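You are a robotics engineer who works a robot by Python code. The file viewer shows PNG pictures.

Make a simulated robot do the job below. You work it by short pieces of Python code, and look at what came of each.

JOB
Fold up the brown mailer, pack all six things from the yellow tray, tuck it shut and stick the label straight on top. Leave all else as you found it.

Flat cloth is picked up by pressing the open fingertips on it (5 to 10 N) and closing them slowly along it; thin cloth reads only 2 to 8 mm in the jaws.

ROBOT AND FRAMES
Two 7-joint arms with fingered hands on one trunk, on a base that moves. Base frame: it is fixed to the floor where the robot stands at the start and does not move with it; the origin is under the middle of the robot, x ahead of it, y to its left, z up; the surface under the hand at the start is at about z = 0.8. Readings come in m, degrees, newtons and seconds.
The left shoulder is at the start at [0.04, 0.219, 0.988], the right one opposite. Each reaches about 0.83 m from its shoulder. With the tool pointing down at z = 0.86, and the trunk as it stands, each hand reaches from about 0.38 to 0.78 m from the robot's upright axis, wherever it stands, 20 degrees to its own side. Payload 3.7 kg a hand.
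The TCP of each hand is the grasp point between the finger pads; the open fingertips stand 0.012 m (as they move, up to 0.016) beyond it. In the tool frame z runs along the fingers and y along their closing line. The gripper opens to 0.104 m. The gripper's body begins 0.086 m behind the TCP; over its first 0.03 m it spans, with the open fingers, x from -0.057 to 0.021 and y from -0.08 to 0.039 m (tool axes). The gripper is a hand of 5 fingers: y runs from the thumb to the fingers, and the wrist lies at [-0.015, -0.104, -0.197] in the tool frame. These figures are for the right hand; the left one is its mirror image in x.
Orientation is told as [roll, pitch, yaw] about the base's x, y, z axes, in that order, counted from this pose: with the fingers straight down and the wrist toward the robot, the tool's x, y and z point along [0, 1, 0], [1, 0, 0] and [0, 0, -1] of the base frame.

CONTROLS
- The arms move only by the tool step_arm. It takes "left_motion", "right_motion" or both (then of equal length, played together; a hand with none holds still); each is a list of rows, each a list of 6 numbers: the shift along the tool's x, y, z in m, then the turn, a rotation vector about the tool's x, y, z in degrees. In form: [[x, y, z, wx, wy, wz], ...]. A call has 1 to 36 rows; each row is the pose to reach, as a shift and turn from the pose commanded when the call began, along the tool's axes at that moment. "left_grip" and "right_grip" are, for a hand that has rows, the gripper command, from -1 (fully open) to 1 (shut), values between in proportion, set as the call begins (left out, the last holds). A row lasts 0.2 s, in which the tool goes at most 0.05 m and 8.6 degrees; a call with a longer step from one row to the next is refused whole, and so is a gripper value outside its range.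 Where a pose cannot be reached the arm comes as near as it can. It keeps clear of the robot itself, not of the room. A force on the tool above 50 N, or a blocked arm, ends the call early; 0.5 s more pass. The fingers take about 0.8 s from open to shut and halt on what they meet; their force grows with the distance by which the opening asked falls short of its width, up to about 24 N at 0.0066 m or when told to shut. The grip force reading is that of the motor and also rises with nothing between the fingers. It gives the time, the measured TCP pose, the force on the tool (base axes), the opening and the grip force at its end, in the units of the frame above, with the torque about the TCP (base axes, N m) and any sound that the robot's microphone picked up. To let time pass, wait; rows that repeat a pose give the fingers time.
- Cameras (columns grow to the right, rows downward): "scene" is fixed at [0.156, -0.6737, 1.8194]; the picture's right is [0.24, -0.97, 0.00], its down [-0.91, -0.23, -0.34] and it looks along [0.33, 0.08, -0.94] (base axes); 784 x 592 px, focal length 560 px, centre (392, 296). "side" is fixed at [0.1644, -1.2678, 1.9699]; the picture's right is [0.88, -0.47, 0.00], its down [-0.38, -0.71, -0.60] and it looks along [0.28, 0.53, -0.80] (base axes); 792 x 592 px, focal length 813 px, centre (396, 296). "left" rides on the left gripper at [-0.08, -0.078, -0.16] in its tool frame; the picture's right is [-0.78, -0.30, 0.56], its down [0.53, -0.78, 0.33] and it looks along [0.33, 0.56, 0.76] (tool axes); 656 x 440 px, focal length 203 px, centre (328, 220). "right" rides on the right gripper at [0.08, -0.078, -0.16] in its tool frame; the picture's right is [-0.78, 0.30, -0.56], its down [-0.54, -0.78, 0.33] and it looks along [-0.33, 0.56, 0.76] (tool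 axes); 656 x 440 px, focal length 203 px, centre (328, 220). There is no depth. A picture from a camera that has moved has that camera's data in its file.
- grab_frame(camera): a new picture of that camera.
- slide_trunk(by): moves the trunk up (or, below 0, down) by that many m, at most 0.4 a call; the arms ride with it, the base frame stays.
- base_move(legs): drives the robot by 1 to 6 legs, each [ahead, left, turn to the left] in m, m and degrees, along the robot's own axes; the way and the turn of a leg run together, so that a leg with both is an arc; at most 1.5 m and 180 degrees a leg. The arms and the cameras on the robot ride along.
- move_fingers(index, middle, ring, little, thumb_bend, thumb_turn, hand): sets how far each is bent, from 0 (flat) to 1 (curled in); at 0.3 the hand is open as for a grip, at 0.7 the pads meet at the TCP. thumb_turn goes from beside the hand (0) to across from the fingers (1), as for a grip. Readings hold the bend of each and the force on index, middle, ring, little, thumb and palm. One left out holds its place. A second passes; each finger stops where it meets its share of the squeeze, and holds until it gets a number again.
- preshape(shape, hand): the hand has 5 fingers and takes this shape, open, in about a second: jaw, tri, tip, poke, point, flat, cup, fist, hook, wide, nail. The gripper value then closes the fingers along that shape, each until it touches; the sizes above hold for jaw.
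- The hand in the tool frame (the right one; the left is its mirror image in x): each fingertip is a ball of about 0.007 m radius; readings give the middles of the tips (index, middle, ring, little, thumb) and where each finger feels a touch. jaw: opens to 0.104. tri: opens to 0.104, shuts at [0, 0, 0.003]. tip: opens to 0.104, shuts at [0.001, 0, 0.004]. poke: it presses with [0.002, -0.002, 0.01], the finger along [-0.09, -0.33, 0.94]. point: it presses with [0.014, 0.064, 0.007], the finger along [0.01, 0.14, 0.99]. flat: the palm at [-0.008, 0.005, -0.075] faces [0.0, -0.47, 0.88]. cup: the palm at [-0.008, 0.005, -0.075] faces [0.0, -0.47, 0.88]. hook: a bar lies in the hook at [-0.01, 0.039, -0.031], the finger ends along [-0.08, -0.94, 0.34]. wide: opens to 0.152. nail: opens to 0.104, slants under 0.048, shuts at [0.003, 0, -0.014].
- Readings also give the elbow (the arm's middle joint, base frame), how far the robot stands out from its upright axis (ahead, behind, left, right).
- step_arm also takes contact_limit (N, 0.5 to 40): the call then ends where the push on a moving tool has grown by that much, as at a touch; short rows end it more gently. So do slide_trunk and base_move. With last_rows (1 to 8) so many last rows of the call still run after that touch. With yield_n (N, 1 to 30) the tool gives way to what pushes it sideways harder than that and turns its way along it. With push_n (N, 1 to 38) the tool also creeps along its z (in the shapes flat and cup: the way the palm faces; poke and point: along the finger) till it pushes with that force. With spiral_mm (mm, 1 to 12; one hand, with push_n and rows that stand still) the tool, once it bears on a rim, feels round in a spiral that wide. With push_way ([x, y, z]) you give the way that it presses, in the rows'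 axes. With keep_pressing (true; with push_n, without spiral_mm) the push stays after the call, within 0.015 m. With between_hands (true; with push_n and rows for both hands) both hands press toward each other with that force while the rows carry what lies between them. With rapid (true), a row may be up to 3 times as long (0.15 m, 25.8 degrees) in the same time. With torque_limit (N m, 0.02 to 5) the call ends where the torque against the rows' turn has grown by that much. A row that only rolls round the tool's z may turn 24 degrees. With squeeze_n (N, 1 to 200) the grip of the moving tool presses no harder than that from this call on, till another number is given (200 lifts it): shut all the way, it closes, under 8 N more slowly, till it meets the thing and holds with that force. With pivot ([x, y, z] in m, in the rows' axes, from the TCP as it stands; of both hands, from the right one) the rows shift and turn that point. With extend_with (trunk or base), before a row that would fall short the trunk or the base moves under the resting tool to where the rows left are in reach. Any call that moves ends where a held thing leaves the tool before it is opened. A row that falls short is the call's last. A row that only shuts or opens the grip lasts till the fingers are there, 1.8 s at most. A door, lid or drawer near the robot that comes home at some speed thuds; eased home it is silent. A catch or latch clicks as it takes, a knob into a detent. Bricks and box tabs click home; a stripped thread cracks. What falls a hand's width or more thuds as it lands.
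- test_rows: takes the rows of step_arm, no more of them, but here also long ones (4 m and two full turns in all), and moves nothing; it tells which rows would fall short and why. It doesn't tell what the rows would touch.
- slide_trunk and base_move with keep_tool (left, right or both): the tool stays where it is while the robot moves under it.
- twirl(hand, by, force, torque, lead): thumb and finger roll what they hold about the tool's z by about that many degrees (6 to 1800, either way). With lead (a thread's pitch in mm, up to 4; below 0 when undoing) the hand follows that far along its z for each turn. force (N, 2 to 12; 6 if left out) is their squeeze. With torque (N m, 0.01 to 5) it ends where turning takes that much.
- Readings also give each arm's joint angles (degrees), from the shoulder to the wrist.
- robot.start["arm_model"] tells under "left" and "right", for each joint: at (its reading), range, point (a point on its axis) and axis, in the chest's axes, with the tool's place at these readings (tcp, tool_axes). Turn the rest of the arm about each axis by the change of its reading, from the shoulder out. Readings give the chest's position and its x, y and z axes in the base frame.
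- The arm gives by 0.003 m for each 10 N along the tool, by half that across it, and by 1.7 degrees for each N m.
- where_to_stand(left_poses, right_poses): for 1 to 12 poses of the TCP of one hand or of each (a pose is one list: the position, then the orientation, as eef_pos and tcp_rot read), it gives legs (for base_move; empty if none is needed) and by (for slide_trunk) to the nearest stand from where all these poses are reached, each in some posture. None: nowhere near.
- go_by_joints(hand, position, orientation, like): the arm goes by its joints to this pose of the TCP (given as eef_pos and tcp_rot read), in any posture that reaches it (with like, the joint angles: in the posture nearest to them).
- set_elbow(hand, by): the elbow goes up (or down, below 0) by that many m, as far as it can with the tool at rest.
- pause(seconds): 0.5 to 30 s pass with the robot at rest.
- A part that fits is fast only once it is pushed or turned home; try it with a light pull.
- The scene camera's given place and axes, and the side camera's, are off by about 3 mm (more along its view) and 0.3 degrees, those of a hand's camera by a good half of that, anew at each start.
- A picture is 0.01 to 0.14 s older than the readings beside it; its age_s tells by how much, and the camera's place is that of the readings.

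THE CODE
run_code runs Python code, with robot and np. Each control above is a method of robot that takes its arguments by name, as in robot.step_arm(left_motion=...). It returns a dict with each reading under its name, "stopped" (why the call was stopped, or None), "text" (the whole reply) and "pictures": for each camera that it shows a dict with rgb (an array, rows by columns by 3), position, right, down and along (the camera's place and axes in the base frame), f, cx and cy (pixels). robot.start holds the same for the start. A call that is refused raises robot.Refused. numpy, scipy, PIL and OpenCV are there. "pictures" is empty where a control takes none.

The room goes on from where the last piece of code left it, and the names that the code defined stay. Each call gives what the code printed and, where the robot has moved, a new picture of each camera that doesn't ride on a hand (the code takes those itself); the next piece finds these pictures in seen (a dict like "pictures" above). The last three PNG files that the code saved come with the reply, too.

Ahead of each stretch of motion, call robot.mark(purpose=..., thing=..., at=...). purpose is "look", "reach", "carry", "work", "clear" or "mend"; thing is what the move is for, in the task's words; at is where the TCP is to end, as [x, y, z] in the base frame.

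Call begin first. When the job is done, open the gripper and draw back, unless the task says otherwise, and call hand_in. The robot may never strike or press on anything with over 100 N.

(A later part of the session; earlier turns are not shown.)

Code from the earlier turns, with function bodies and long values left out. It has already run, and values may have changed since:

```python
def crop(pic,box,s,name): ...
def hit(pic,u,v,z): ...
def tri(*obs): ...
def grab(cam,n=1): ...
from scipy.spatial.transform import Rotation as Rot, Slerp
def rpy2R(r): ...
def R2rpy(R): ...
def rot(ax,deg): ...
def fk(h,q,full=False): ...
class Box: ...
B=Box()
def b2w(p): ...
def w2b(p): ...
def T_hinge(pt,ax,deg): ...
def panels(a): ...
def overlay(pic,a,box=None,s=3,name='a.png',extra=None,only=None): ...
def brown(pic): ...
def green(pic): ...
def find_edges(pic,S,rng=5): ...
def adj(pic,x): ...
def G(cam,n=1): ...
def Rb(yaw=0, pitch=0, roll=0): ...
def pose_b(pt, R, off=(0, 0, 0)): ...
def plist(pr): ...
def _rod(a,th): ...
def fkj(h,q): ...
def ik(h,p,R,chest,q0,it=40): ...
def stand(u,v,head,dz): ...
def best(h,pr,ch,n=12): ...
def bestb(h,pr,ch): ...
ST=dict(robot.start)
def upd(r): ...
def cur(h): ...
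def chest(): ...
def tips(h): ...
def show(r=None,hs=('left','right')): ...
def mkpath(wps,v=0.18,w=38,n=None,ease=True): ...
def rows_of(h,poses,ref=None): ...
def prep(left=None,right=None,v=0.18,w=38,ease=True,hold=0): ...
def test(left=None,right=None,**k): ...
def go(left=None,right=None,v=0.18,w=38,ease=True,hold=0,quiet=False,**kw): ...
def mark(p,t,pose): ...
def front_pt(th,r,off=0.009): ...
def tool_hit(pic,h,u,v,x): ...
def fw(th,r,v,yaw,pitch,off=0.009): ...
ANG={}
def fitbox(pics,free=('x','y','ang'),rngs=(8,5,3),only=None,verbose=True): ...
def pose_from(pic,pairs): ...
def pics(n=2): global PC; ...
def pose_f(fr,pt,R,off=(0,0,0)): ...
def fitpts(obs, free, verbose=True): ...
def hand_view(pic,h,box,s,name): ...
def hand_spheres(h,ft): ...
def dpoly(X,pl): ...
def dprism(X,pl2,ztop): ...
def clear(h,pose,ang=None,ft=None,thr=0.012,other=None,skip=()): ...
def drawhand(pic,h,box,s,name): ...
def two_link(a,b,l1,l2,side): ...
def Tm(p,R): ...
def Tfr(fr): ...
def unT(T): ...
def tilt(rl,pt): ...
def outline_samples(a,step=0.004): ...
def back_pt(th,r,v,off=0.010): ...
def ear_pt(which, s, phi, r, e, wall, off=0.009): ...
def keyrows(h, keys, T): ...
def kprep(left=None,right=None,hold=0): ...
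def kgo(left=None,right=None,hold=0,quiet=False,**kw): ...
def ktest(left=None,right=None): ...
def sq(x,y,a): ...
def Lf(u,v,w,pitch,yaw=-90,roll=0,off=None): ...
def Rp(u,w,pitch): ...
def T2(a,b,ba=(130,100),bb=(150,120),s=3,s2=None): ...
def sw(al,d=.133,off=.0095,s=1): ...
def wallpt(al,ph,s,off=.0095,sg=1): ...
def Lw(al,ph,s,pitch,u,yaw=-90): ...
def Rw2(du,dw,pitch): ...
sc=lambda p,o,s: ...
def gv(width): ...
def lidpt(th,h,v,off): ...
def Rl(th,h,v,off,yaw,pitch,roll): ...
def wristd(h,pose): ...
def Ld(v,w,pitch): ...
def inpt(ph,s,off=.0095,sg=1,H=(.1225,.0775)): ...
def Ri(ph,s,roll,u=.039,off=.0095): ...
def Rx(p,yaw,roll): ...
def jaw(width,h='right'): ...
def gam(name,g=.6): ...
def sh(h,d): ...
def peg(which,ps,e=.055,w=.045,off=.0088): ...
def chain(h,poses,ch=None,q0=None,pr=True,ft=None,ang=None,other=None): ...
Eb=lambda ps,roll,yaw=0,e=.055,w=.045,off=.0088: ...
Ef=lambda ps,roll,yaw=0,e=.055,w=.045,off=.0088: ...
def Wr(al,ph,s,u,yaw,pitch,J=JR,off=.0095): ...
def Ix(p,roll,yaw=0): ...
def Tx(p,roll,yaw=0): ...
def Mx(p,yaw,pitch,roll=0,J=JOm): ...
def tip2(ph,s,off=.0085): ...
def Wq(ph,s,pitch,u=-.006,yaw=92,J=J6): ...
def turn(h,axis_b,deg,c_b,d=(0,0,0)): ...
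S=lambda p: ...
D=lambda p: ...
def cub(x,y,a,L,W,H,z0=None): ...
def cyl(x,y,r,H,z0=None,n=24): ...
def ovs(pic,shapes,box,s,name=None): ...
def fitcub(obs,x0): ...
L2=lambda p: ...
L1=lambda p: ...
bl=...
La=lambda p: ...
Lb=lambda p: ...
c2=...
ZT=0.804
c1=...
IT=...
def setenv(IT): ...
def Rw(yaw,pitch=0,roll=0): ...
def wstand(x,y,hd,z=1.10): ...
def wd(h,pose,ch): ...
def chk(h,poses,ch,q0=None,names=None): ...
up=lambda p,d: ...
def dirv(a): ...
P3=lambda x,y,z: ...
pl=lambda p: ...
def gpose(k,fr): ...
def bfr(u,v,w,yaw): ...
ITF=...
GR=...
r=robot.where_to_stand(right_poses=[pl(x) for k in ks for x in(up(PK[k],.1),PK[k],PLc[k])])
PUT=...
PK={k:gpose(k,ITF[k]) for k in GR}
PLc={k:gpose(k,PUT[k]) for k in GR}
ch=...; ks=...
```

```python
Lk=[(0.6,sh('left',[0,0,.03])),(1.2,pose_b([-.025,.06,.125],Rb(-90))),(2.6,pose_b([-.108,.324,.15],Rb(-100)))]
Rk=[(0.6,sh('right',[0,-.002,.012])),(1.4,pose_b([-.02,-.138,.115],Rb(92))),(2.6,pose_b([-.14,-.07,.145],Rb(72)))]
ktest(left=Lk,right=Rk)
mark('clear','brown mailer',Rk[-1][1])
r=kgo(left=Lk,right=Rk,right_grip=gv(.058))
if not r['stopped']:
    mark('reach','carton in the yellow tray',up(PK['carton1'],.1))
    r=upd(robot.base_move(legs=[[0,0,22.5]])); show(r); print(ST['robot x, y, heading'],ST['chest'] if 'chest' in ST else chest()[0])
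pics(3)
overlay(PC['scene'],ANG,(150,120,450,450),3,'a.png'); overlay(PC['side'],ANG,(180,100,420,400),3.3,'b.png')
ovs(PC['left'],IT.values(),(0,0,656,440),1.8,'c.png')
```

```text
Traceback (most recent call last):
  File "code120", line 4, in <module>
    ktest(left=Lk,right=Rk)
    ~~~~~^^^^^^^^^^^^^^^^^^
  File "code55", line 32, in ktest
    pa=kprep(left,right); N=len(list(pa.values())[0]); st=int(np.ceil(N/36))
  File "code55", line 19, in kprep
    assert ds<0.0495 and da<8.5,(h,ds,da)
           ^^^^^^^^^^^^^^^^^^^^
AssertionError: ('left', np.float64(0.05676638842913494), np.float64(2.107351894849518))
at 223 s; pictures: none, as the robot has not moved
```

```python
Lk=[(0.6,sh('left',[0,0,.03])),(1.2,pose_b([-.025,.06,.125],Rb(-90))),(3.0,pose_b([-.108,.324,.15],Rb(-100)))]
Rk=[(0.6,sh('right',[0,-.002,.012])),(1.4,pose_b([-.02,-.138,.115],Rb(92))),(3.0,pose_b([-.14,-.07,.145],Rb(72)))]
ktest(left=Lk,right=Rk)
mark('clear','brown mailer',Rk[-1][1])
r=kgo(left=Lk,right=Rk,right_grip=gv(.058))
if not r['stopped']:
    mark('reach','carton in the yellow tray',up(PK['carton1'],.1))
    r=upd(robot.base_move(legs=[[0,0,22.5]])); show(r); print(ST['robot x, y, heading'],chest()[0])
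pics(3)
overlay(PC['scene'],ANG,(150,120,450,450),3,'a.png'); overlay(PC['side'],ANG,(180,100,420,400),3.3,'b.png')
ovs(PC['left'],IT.values(),(0,0,656,440),1.8,'c.png')
```

```text
15 rows: every row is in reach
left fingertips at the last pose, as now bent (base frame): [[0.48, -0.096, 0.933], [0.492, -0.108, 0.934], [0.503, -0.121, 0.937], [0.513, -0.132, 0.949], [0.543, -0.039, 0.936]]
right fingertips at the last pose, as now bent (base frame): [[0.281, -0.361, 0.934], [0.289, -0.375, 0.936], [0.299, -0.389, 0.939], [0.311, -0.398, 0.949], [0.268, -0.377, 0.935]]
stopped: None | t 226.8 | []
   ["left joints allow a turn about the tool's z of: [120.0, -150.0]", "right joints allow a turn about the tool's z of: [200.0, -160.0]"]
left tcp_b [-0.1075  0.3254  0.1359] rpy_b [ -0.9   0.5 -99.8] F_b [-0.4 -0.7  0. ] w 0.0693 ff [0.0, 0.0, 0.0, 0.1, 0.0, 0.0] q [ 71.  80. -61.  97. 123. -90. -71.]
right tcp_b [-0.1364 -0.0653  0.1362] rpy_b [ 0.4  1.1 71.9] F_b [-0.6 -0.4  0.6] w 0.0577 ff [0.1, 0.1, 0.0, 0.0, 0.0, 0.0] q [ 72.  32. -60. 109.  88. -78. -10.]
stopped: None | t 228.5 | []
left tcp_b [-0.2581  0.4711  0.134 ] rpy_b [ -0.9   0.5 -76.9] F_b [-0.3 -0.3 -0.8] w 0.0693 ff [0.1, 0.0, 0.0, 0.0, 0.0, 0.0] q [ 71.  80. -61.  97. 123. -90. -71.]
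right tcp_b [-0.132   0.0975  0.1355] rpy_b [ 0.3  1.1 94.8] F_b [-0.3  0.3 -0.5] w 0.0577 ff [0.1, 0.0, 0.0, 0.0, 0.1, 0.1] q [ 72.  32. -60. 109.  88. -78. -10.]
[-0.0123, -0.0717, -20.6] [-0.0132 -0.0766  1.1021]
at 229 s; pictures: scene, side, a.png, b.png, c.png
```

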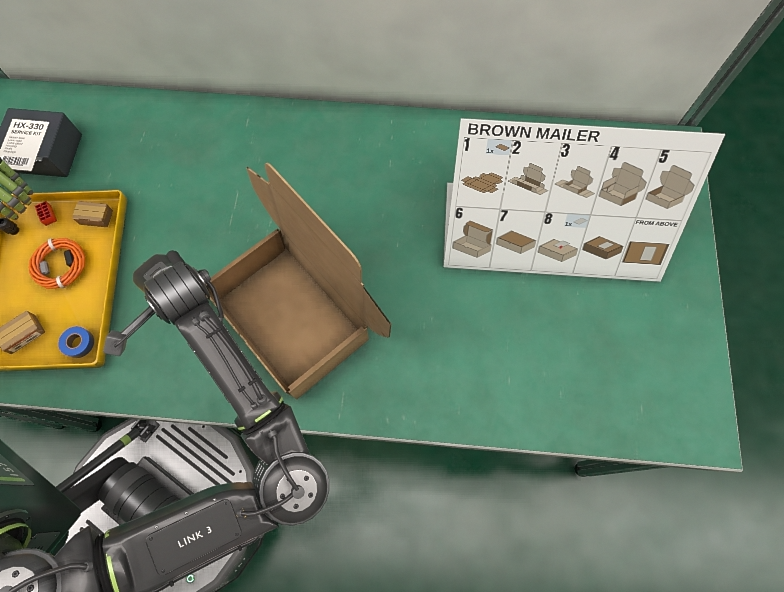

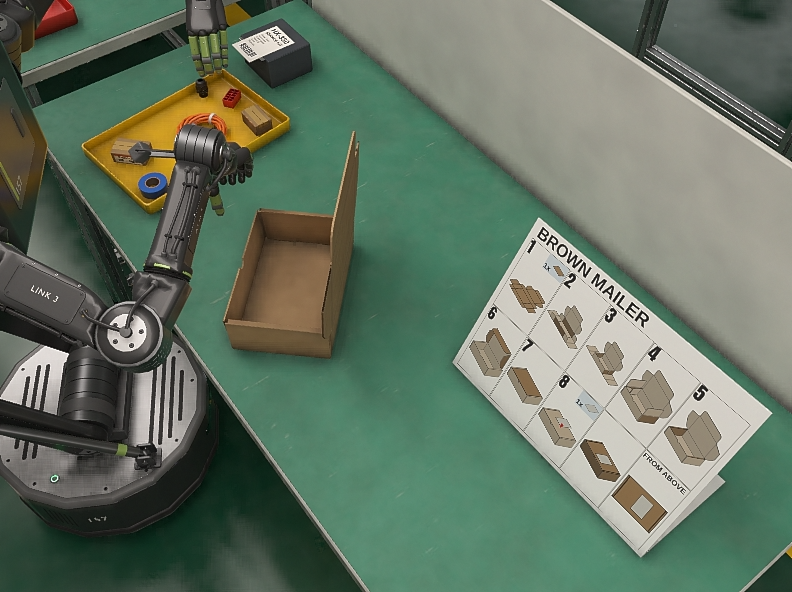

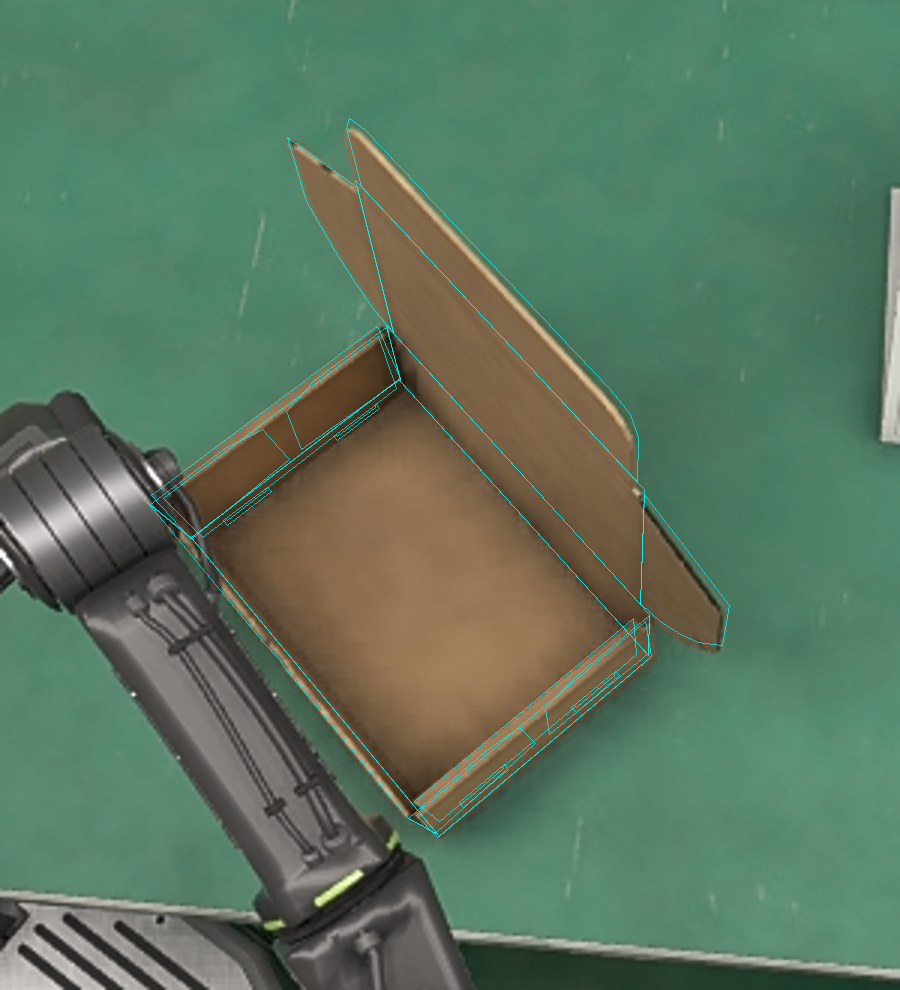

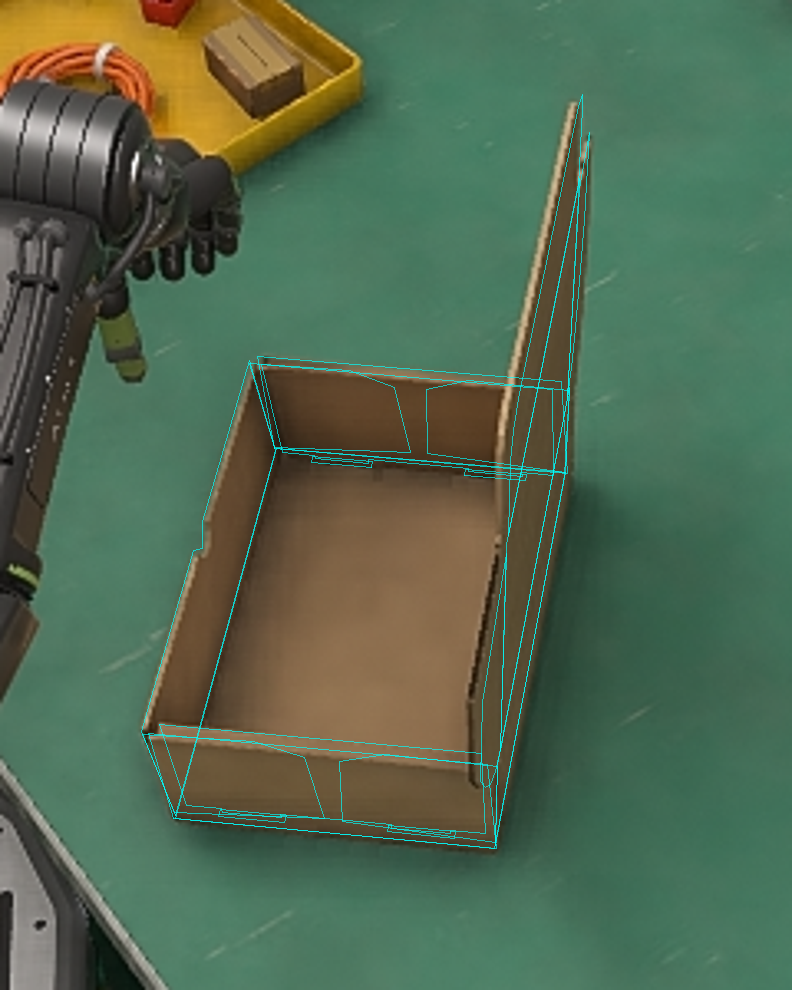

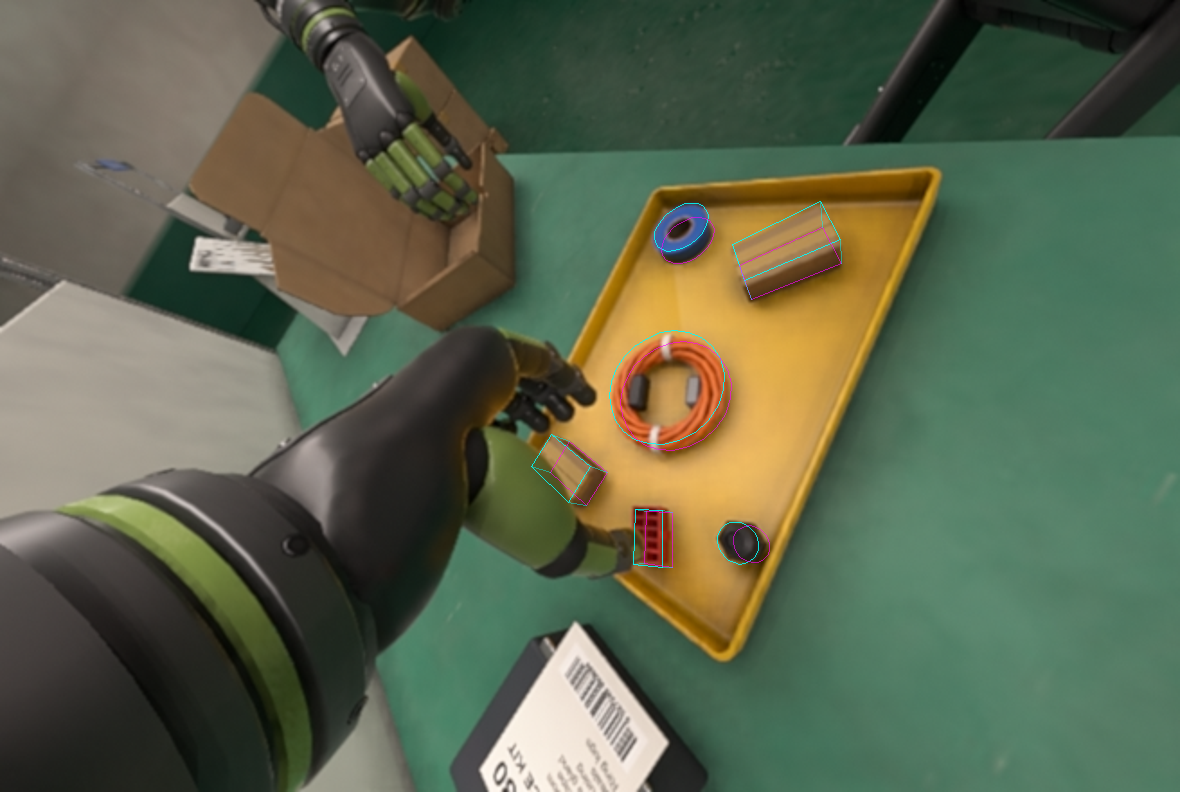

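```python
PL_top=PC['left']; PE=dict(PC)
Sc=lambda p:sc(p,(150,120),3); Sd=lambda p:sc(p,(180,100),3.3)
fitpts([(PC['side'],'front',1,Sd((144,733))),(PC['side'],'front',5,Sd((250,364))),(PC['scene'],'front',1,Sc((410,816))),(PC['scene'],'dL',5,Sc((291,141))),(PC['side'],'dL',5,Sd((588,137))),(PC['scene'],'dR',5,Sc((722,610))),(PC['side'],'dR',5,Sd((471,700))),(PC['side'],'dR',4,Sd((473,780))),(PC['scene'],'dR',4,Sc((718,649))),(PC['side'],'oR',2,Sd((494,769))),(PC['side'],'oR',3,Sd((149,740))),(PC['scene'],'oR',2,Sc((648,616))),(PC['side'],'front',3,Sd((206,548)))][:-1],['back','dR'])
print(B.O,B.ang,ANG)
overlay(PC['scene'],ANG,(150,120,450,450),3,'a.png'); overlay(PC['side'],ANG,(180,100,420,400),3.3,'b.png'); overlay(PC['right'],ANG,None,1.8,'c.png')
```

```text
{'back': 85.6, 'dR': 3.3} [-0.7 -0.6 -0.3 -1.  -0.8  0.5 -1.3 -1.1  0.4 -1.4  0.3  0.   0.6  0.3
 -0.3 -0.1 -0.5  0.5 -2.1 -1.4 -0.1 -2.1 -0.8  1.7]
[ 0.41979494 -0.40091211  0.8025    ] -34.0454650984754 {'front': 86, 'efL': 90, 'efR': 91, 'back': np.float64(85.58060700805973), 'lid': 0, 'dL': np.float64(2.36206315883189), 'ebL': 90, 'oL': 90, 'iL': 180, 'ebR': 90, 'oR': 90, 'iR': 180, 'dR': np.float64(3.3075161405357845)}
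at 229 s; pictures: a.png, b.png, c.png
```

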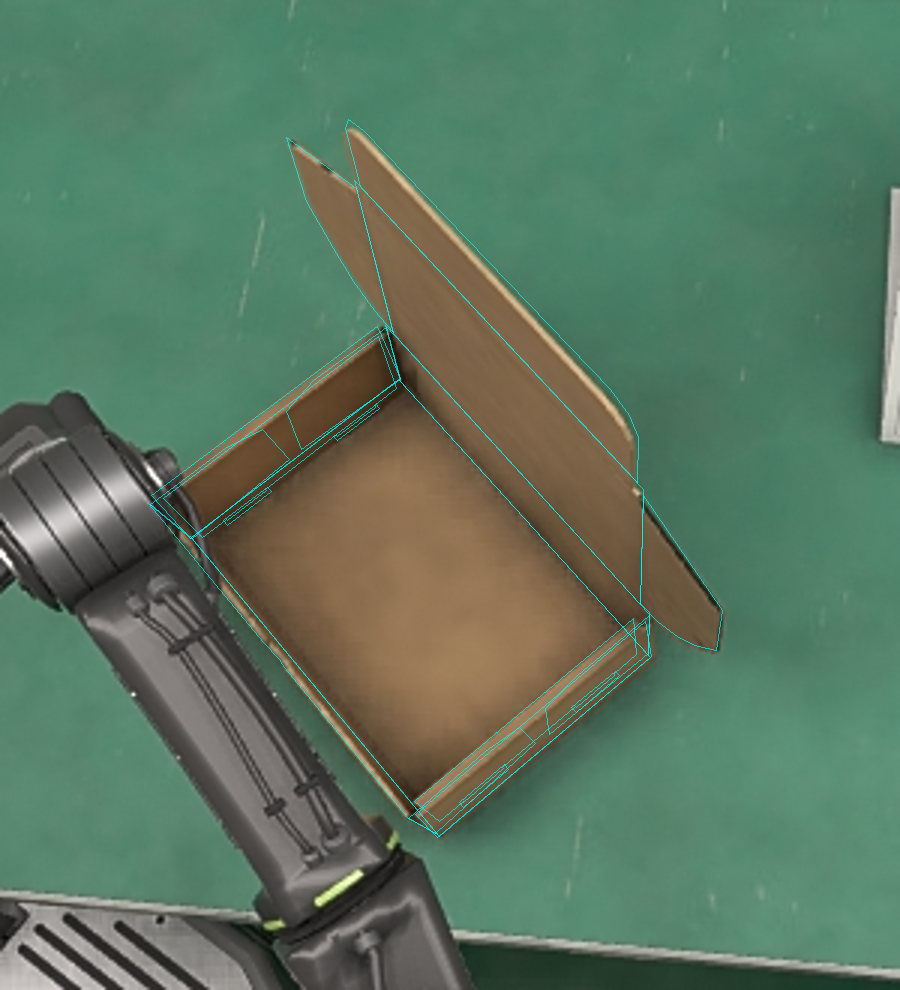

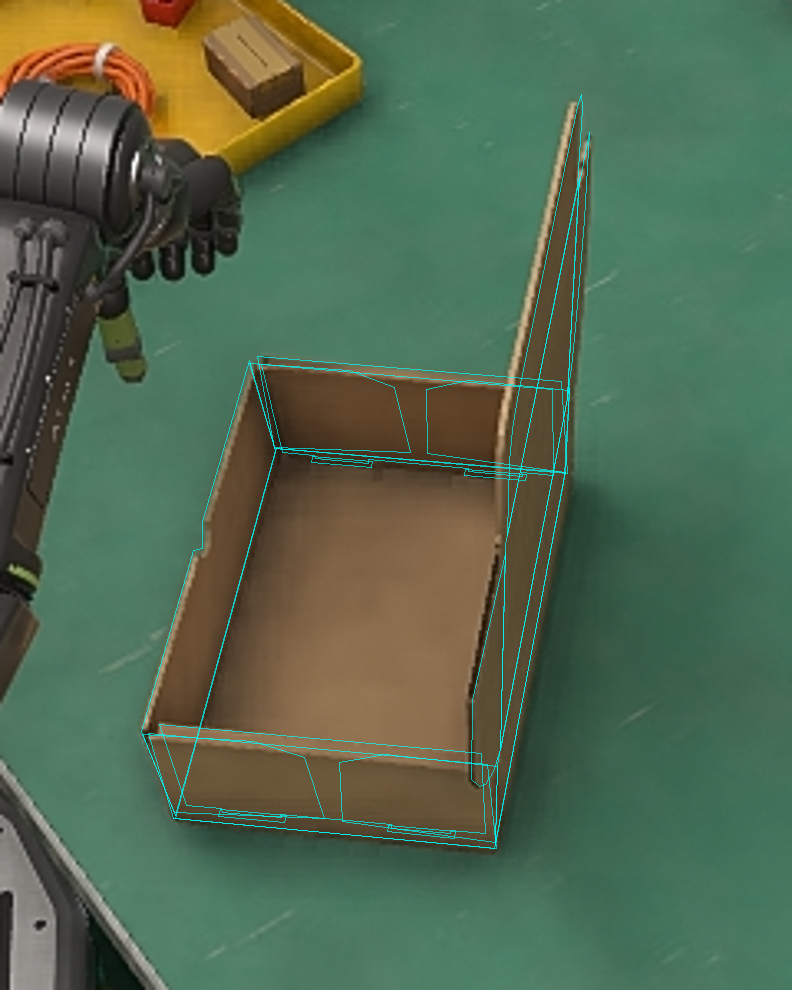

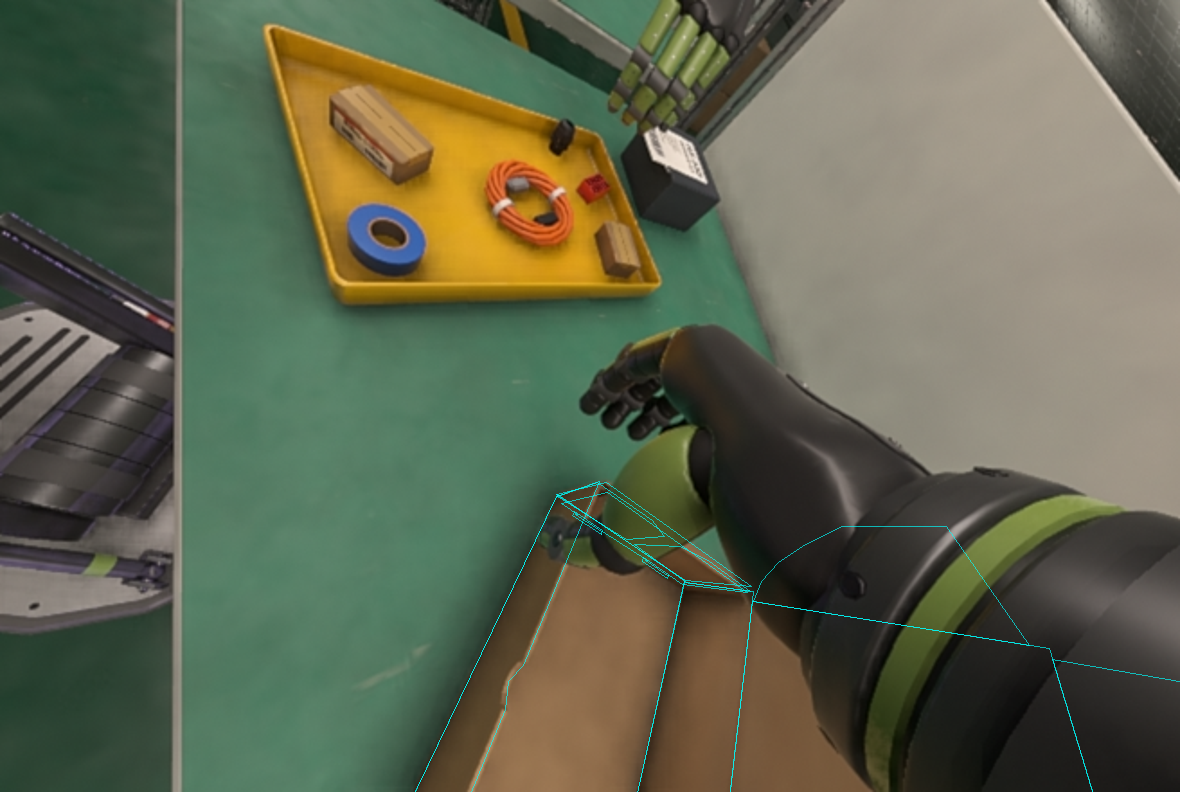

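```python
def akeys(h,wps,v=0.19,w=34):
    # wps: pose or (pose,'v',speed); times from distances, stretched till the row limits hold
    prev=cur(h); dts=[]; ps=[]
    for x in wps:
        vv=v
        if len(x)==3: x,_,vv=x
        dts.append(max(np.linalg.norm(x[0]-prev[0])/vv,np.degrees(Rot.from_matrix(x[1]@prev[1].T).magnitude())/w,0.1)); ps.append(x); prev=x
    dts=np.array(dts); dts[0]+=0.1
    for it in range(60):
        T=np.cumsum(dts); T=T*np.ceil(T[-1]/0.2-1e-6)*0.2/T[-1]; keys=list(zip(T,ps)); q=[cur(h)]+keyrows(h,keys,T[-1]); bad=set()
        for i,(a,b) in enumerate(zip(q,q[1:])):
            if np.linalg.norm(a[0]-b[0])>0.049 or np.degrees(Rot.from_matrix(a[1]@b[1].T).magnitude())>8.4: bad.add(min(int(np.searchsorted(T,(i+.5)*0.2)),len(T)-1))
        if not bad: return keys
        for j in bad: dts[j]*=1.05
    raise RuntimeError
def pathclear(h,keys,ft,ang=None,thr=.006,skip=('table',),other=None):
    for i,p in enumerate(keyrows(h,keys,keys[-1][0])):
        s=clear(h,p,ANG if ang is None else ang,ft,thr=thr,skip=skip,other=other)
        if s: print(i,np.round(w2b(p[0]),3),s)
def grip(h,width,sq=None,**kw):
    a={h+'_motion':[[0]*6],h+'_grip':float(np.clip(gv(width),-1,1))}
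    if sq: a['squeeze_n']=sq
    r=upd(robot.step_arm(**a,**kw)); show(r,(h,)); return r
def inreach(h,keys,**oth):
    pa=kprep(**{h:keys},**oth); N=len(pa[h]); st=int(np.ceil(N/36))
    r=robot.test_rows(**{hh+'_motion':rows_of(hh,p[::-1][::st][::-1]) for hh,p in pa.items()}); t=r['text'].split('\n')[0]; ok='every row is in reach' in r['text']
    print(N,'rows:',t if ok else r['text']); return ok
GR['carton1']=((0,.012,.018),0,-4); PUT['carton1']=bfr(.038,-.058,0,90)
PK['carton1']=gpose('carton1',ITF['carton1']); PLc['carton1']=gpose('carton1',PUT['carton1'])
print(clear('right',PLc['carton1'],ANG,jaw(.05),thr=.012))
K=akeys('right',[(P3(.30,-.03,.925),Rw(56)),up(PK['carton1'],.045),(PK['carton1'],'v',.07)])
pathclear('right',K,jaw(.058),other=(cur('left'),None))
if inreach('right',K):
    mark('reach','carton in the yellow tray',PK['carton1'])
    r=kgo(right=K); print(np.round(cur('right')[0]-PK['carton1'][0],4))
    p=G('right',2); ovs(p,IT.values(),(0,0,656,440),1.8,'a.png')
```

```text
table:{'indextip': 10, 'middletip': 11, 'thumbtip': 11} base:{'indextip': 6, 'middletip': 7, 'thumbtip': 7} back:{'littletip': 11, 'little': 11} lid:{'palm': 11} iR:{'thumb': 11}
14 rows: every row is in reach
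stopped: None | t 231.7 | []
   ["right joints allow a turn about the tool's z of: [10.0, -80.0]"]
right tcp_b [-0.4074  0.3078  0.0198] rpy_b [-4.  -0.  87.5] F_b [-0.7 -0.9 -0.4] w 0.0577 ff [0.0, 0.0, 0.0, 0.0, 0.1, 0.0] q [ 66. -16. -94. 108.  38. -78.  49.]
[-0.001   0.0033  0.0003]
at 232 s; pictures: scene, side, a.png
```

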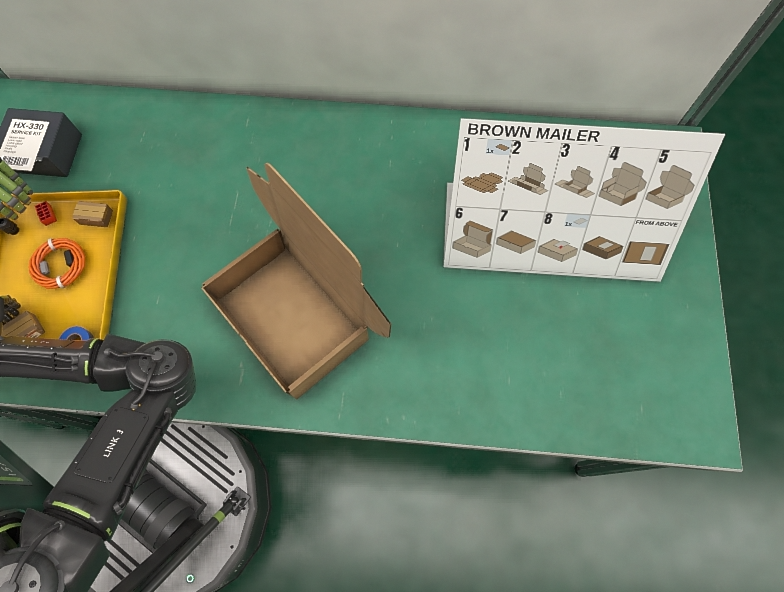

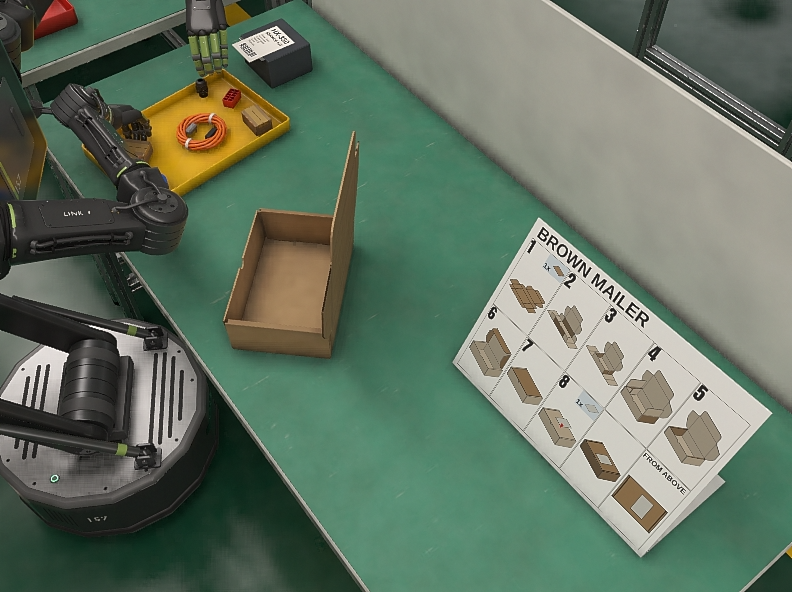

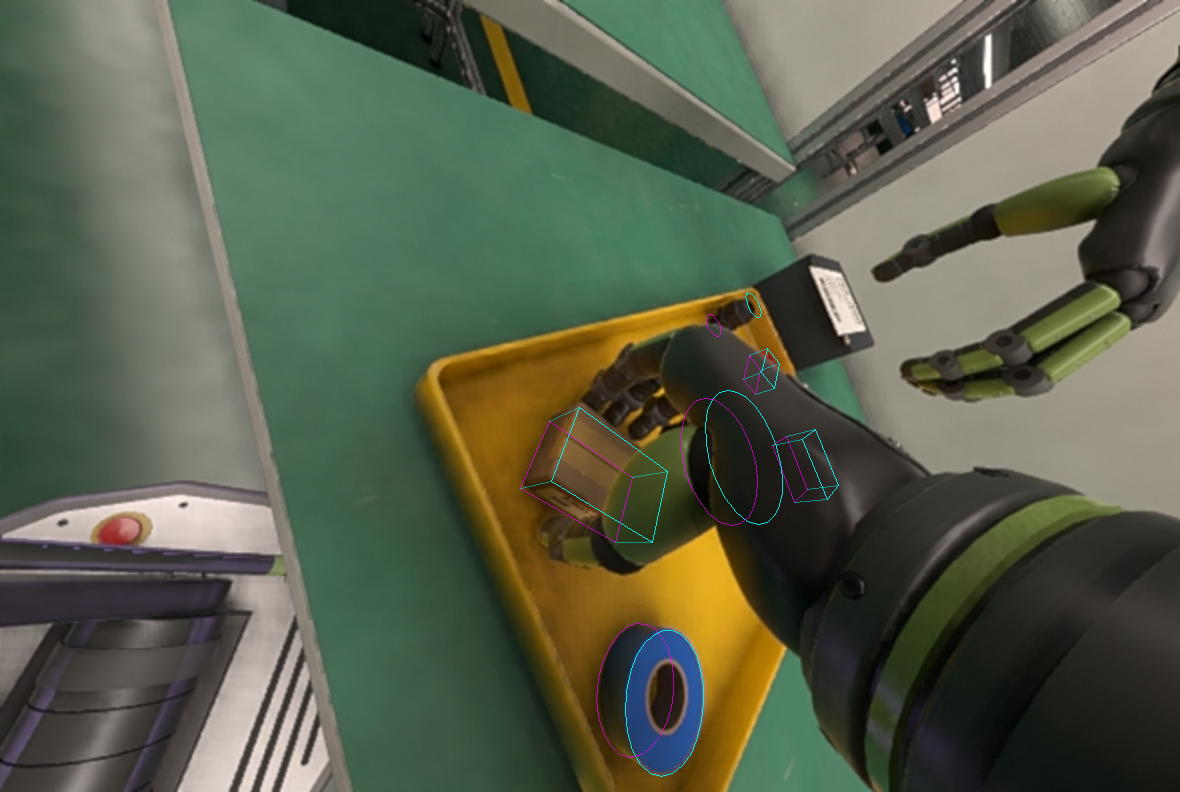

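```python
def held_put(h,k):
    # put pose from the pose at which the thing was really gripped
    p,R=cur(h); Q=rot('z',PUT[k][1]-ITF[k][1]); return PUT[k][0]+Q@(p-ITF[k][0]),Q@R
def moveitem(k,fr):
    Q=rot('z',fr[1]-ITF[k][1]); IT[k]=fr[0]+(IT[k]-ITF[k][0])@Q.T; ITF[k]=fr; setenv(IT)
mark('reach','carton in the yellow tray',cur('right'))
r=grip('right',.030,12); F0=np.array(ST['right_ft_force'])
if 0.034<ST['right_width']<0.047:
    T=held_put('right','carton1'); p0=cur('right')
    K=akeys('right',[(up(p0,.05),'v',.12),(P3(.30,-.10,.93),Rw(54)),(T[0]+rot('z',B.ang)@np.array([-.02,.008,.098]),T[1]),(up(T,.03),'v',.14),(T,'v',.06)])
    pathclear('right',K,jaw(.04),skip=('table','carton1'))
    if inreach('right',K):
        mark('carry','carton from the yellow tray',T)
        r=kgo(right=K); print(np.round(cur('right')[0]-T[0],4))
        crop(G('right',2),(0,0,656,440),1.8,'a.png')
```

```text
stopped: None | t 232.8 | [('left_mean force', [-0.06, 0.22, -0.09]), ('right_mean force', [-0.2, 0.08, 0.27])]
   ["right joints allow a turn about the tool's z of: [10.0, -80.0]"]
right tcp_b [-0.4074  0.3078  0.0202] rpy_b [-4.1  0.  87.5] F_b [-0.8 -0.2 -0.4] w 0.0406 ff [6.3, 3.5, 1.4, 0.2, 11.1, 0.0] q [ 66. -16. -94. 108.  38. -78.  49.]
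23 rows: every row is in reach
stopped: None | t 237.8 | []
   ["right joints allow a turn about the tool's z of: [200.0, -120.0]"]
right tcp_b [ 0.0257 -0.0583  0.018 ] rpy_b [-4.4  0.  89.9] F_b [ 0.  -0.4 -0.6] w 0.0386 ff [5.9, 3.6, 1.4, 0.8, 11.0, 0.1] q [ 65.  49. -67.  83. 100. -64. -53.]
[ 0.0007 -0.0033 -0.0019]
at 238 s; pictures: scene, side, a.png
```

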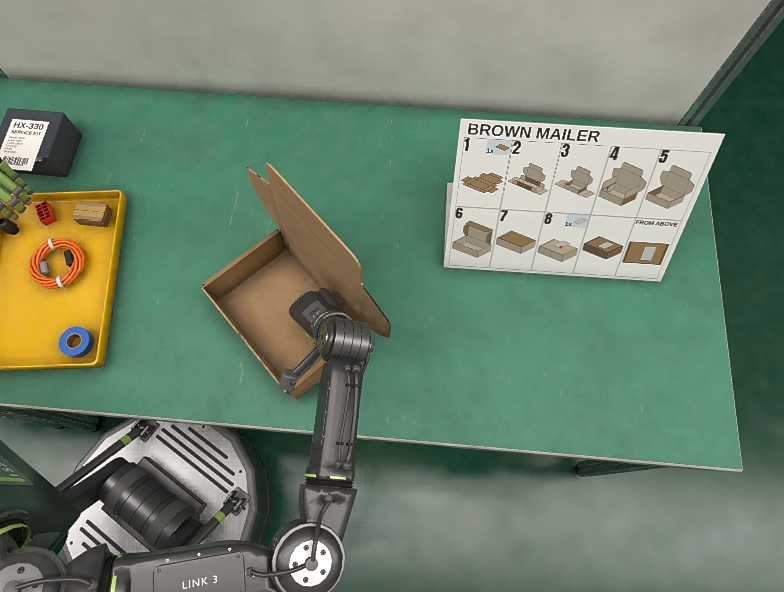

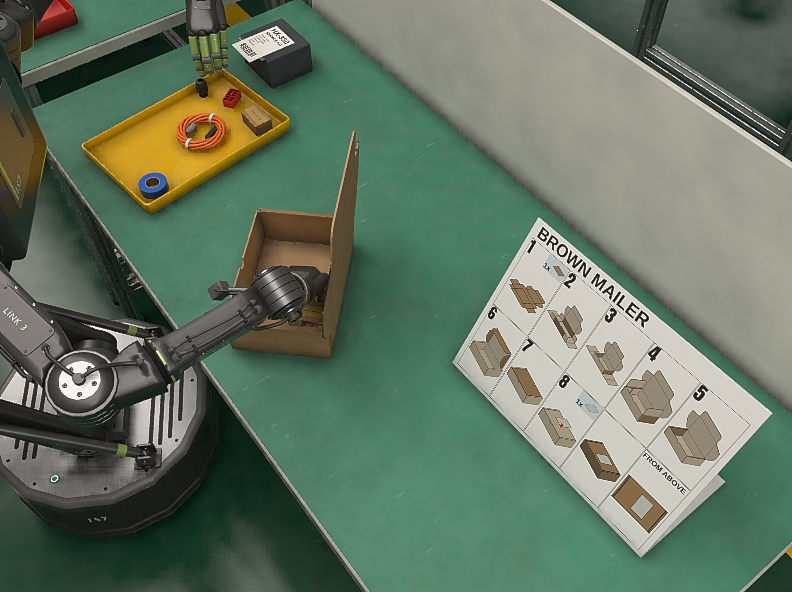

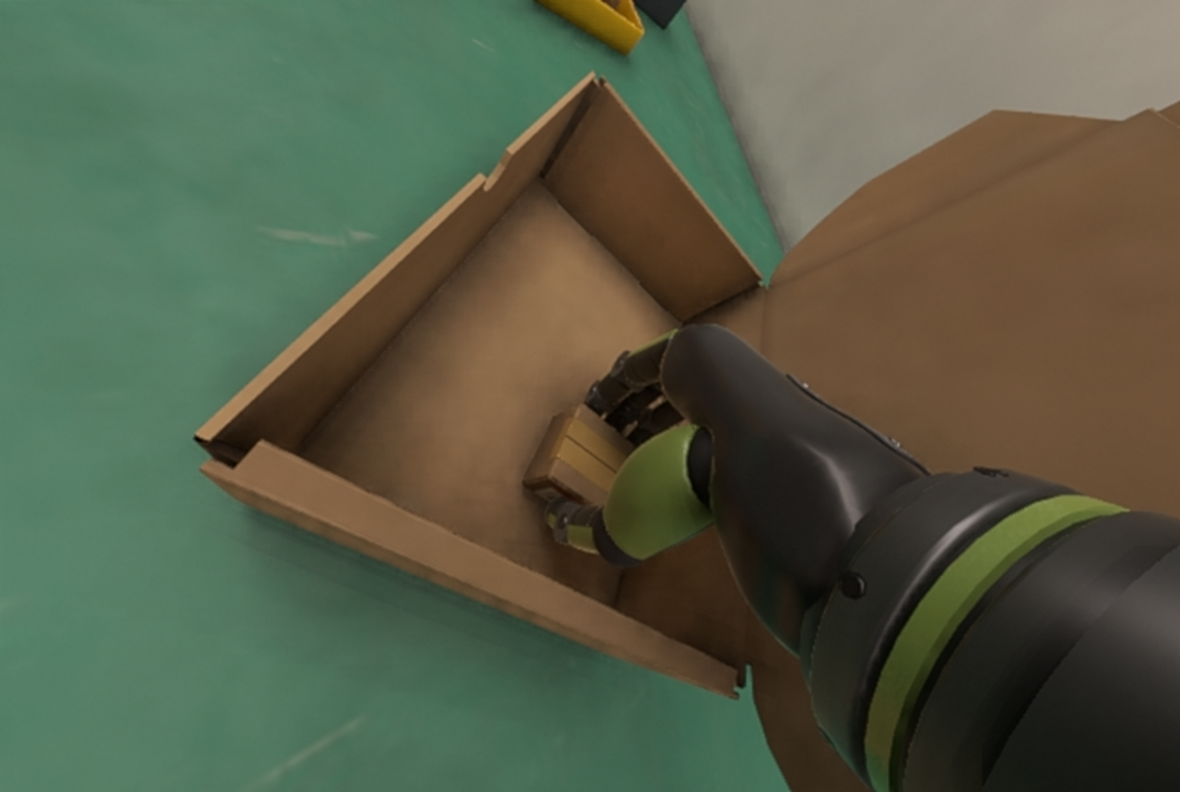

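```python
def settle(h,d=.008,lim=2.5):
    p=cur(h); n=max(2,int(round(d/.003))); rows=rows_of(h,[up(p,-d*(i+1)/n) for i in range(n)])
    r=upd(robot.step_arm(**{h+'_motion':rows},contact_limit=lim)); show(r,(h,)); return r
mark('carry','carton from the yellow tray',up(cur('right'),-.003))
r=settle('right')
```

```text
stopped: stopped in row 2 (right hand): the force on the tool changed by as much as was asked; the commanded pose now lies on the row's line, as far along as the tool got | t 238.8 | []
   ["right joints allow a turn about the tool's z of: [200.0, -120.0]", "stopped in row 2 (right hand): the force on the tool changed by as much as was asked; the commanded pose now lies on the row's line, as far along as the tool got"]
right tcp_b [ 0.026  -0.0582  0.0173] rpy_b [-4.5  0.  89.9] F_b [-0.4  0.9  0.9] w 0.0388 ff [5.9, 3.3, 1.7, 1.5, 11.2, 0.0] q [ 65.  49. -67.  83.  99. -64. -54.]
at 239 s; pictures: scene, side
```

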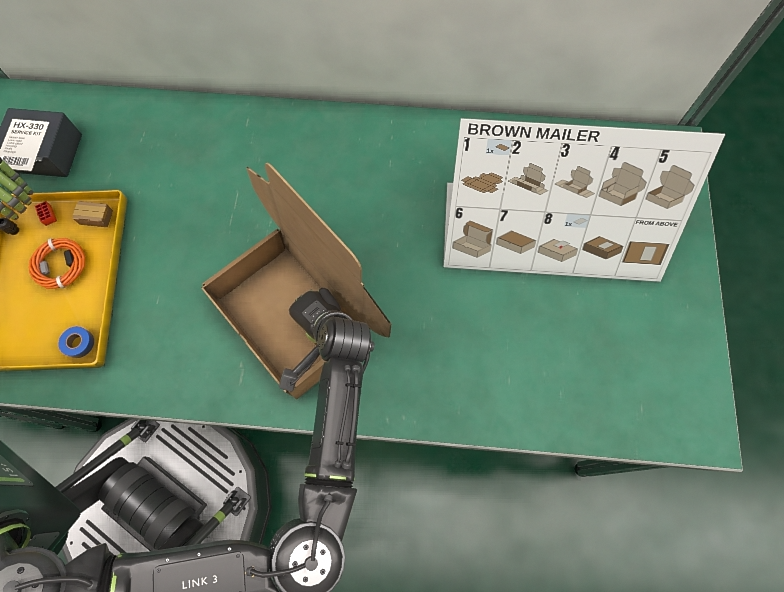

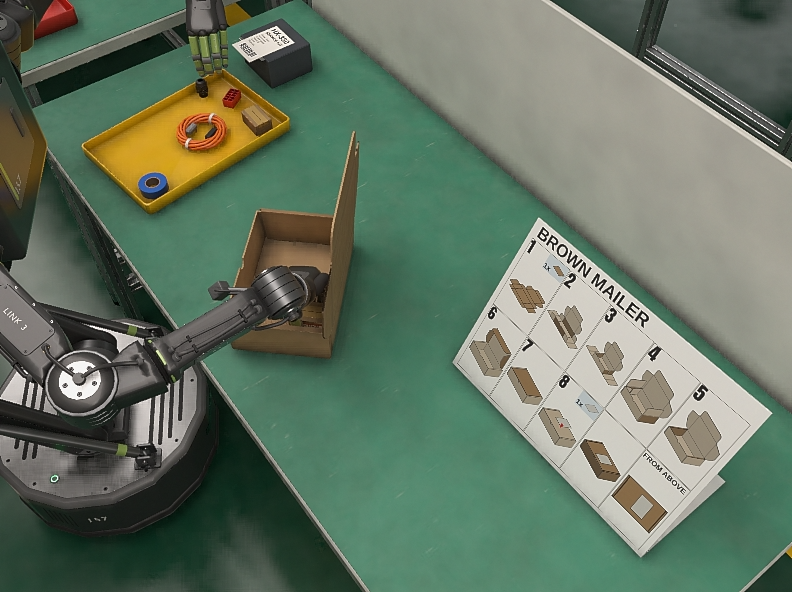

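```python
def bfr(u,v,w,yaw): return b2w([u,v,w-0.0008]),yaw+B.ang
moveitem('carton1',bfr(.038,-.0605,0,90))
GR['tape']=((0,.002,.0145),0,0); ITF['tape']=(P3(.2756,-.036,ZT),68); PK['tape']=gpose('tape',ITF['tape'])
p0=cur('right')
K=akeys('right',[(sh('right',[0,.004,.002]),'v',.012),(sh('right',[-.004,.006,.045]),'v',.12),pose_b([-.02,-.03,.115],Rb(92)),(P3(.30,-.10,.905),Rw(66)),(up(PK['tape'],.04),'v',.14),(PK['tape'],'v',.06)])
pathclear('right',K,jaw(.069),thr=.005)
if inreach('right',K):
    mark('reach','tape roll in the yellow tray',PK['tape'])
    r=kgo(right=K,right_grip=gv(.069)); print(np.round(cur('right')[0]-PK['tape'][0],4))
    p=G('right',2); ovs(p,IT.values(),(0,0,656,440),1.8,'a.png'); ovs(G('scene',2),IT.values(),(150,200,420,420),3.5,'b.png')
```

```text
20 [-0.326  0.221  0.016] trayfloor:{'middletip': 3, 'indextip': 4, 'thumbtip': 4}
21 rows: every row is in reach
stopped: None | t 243.5 | []
   ["right joints allow a turn about the tool's z of: [110.0, -130.0]"]
right tcp_b [-0.3278  0.223   0.0189] rpy_b [  0.5  -0.2 102.2] F_b [ 0.2 -0.5 -0.4] w 0.0706 ff [0.1, 0.0, 0.0, 0.0, 0.0, 0.1] q [ 68.   9. -88. 118.  58. -62.  20.]
[-0.0007  0.0027  0.0029]
at 243 s; pictures: scene, side, a.png, b.png
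```

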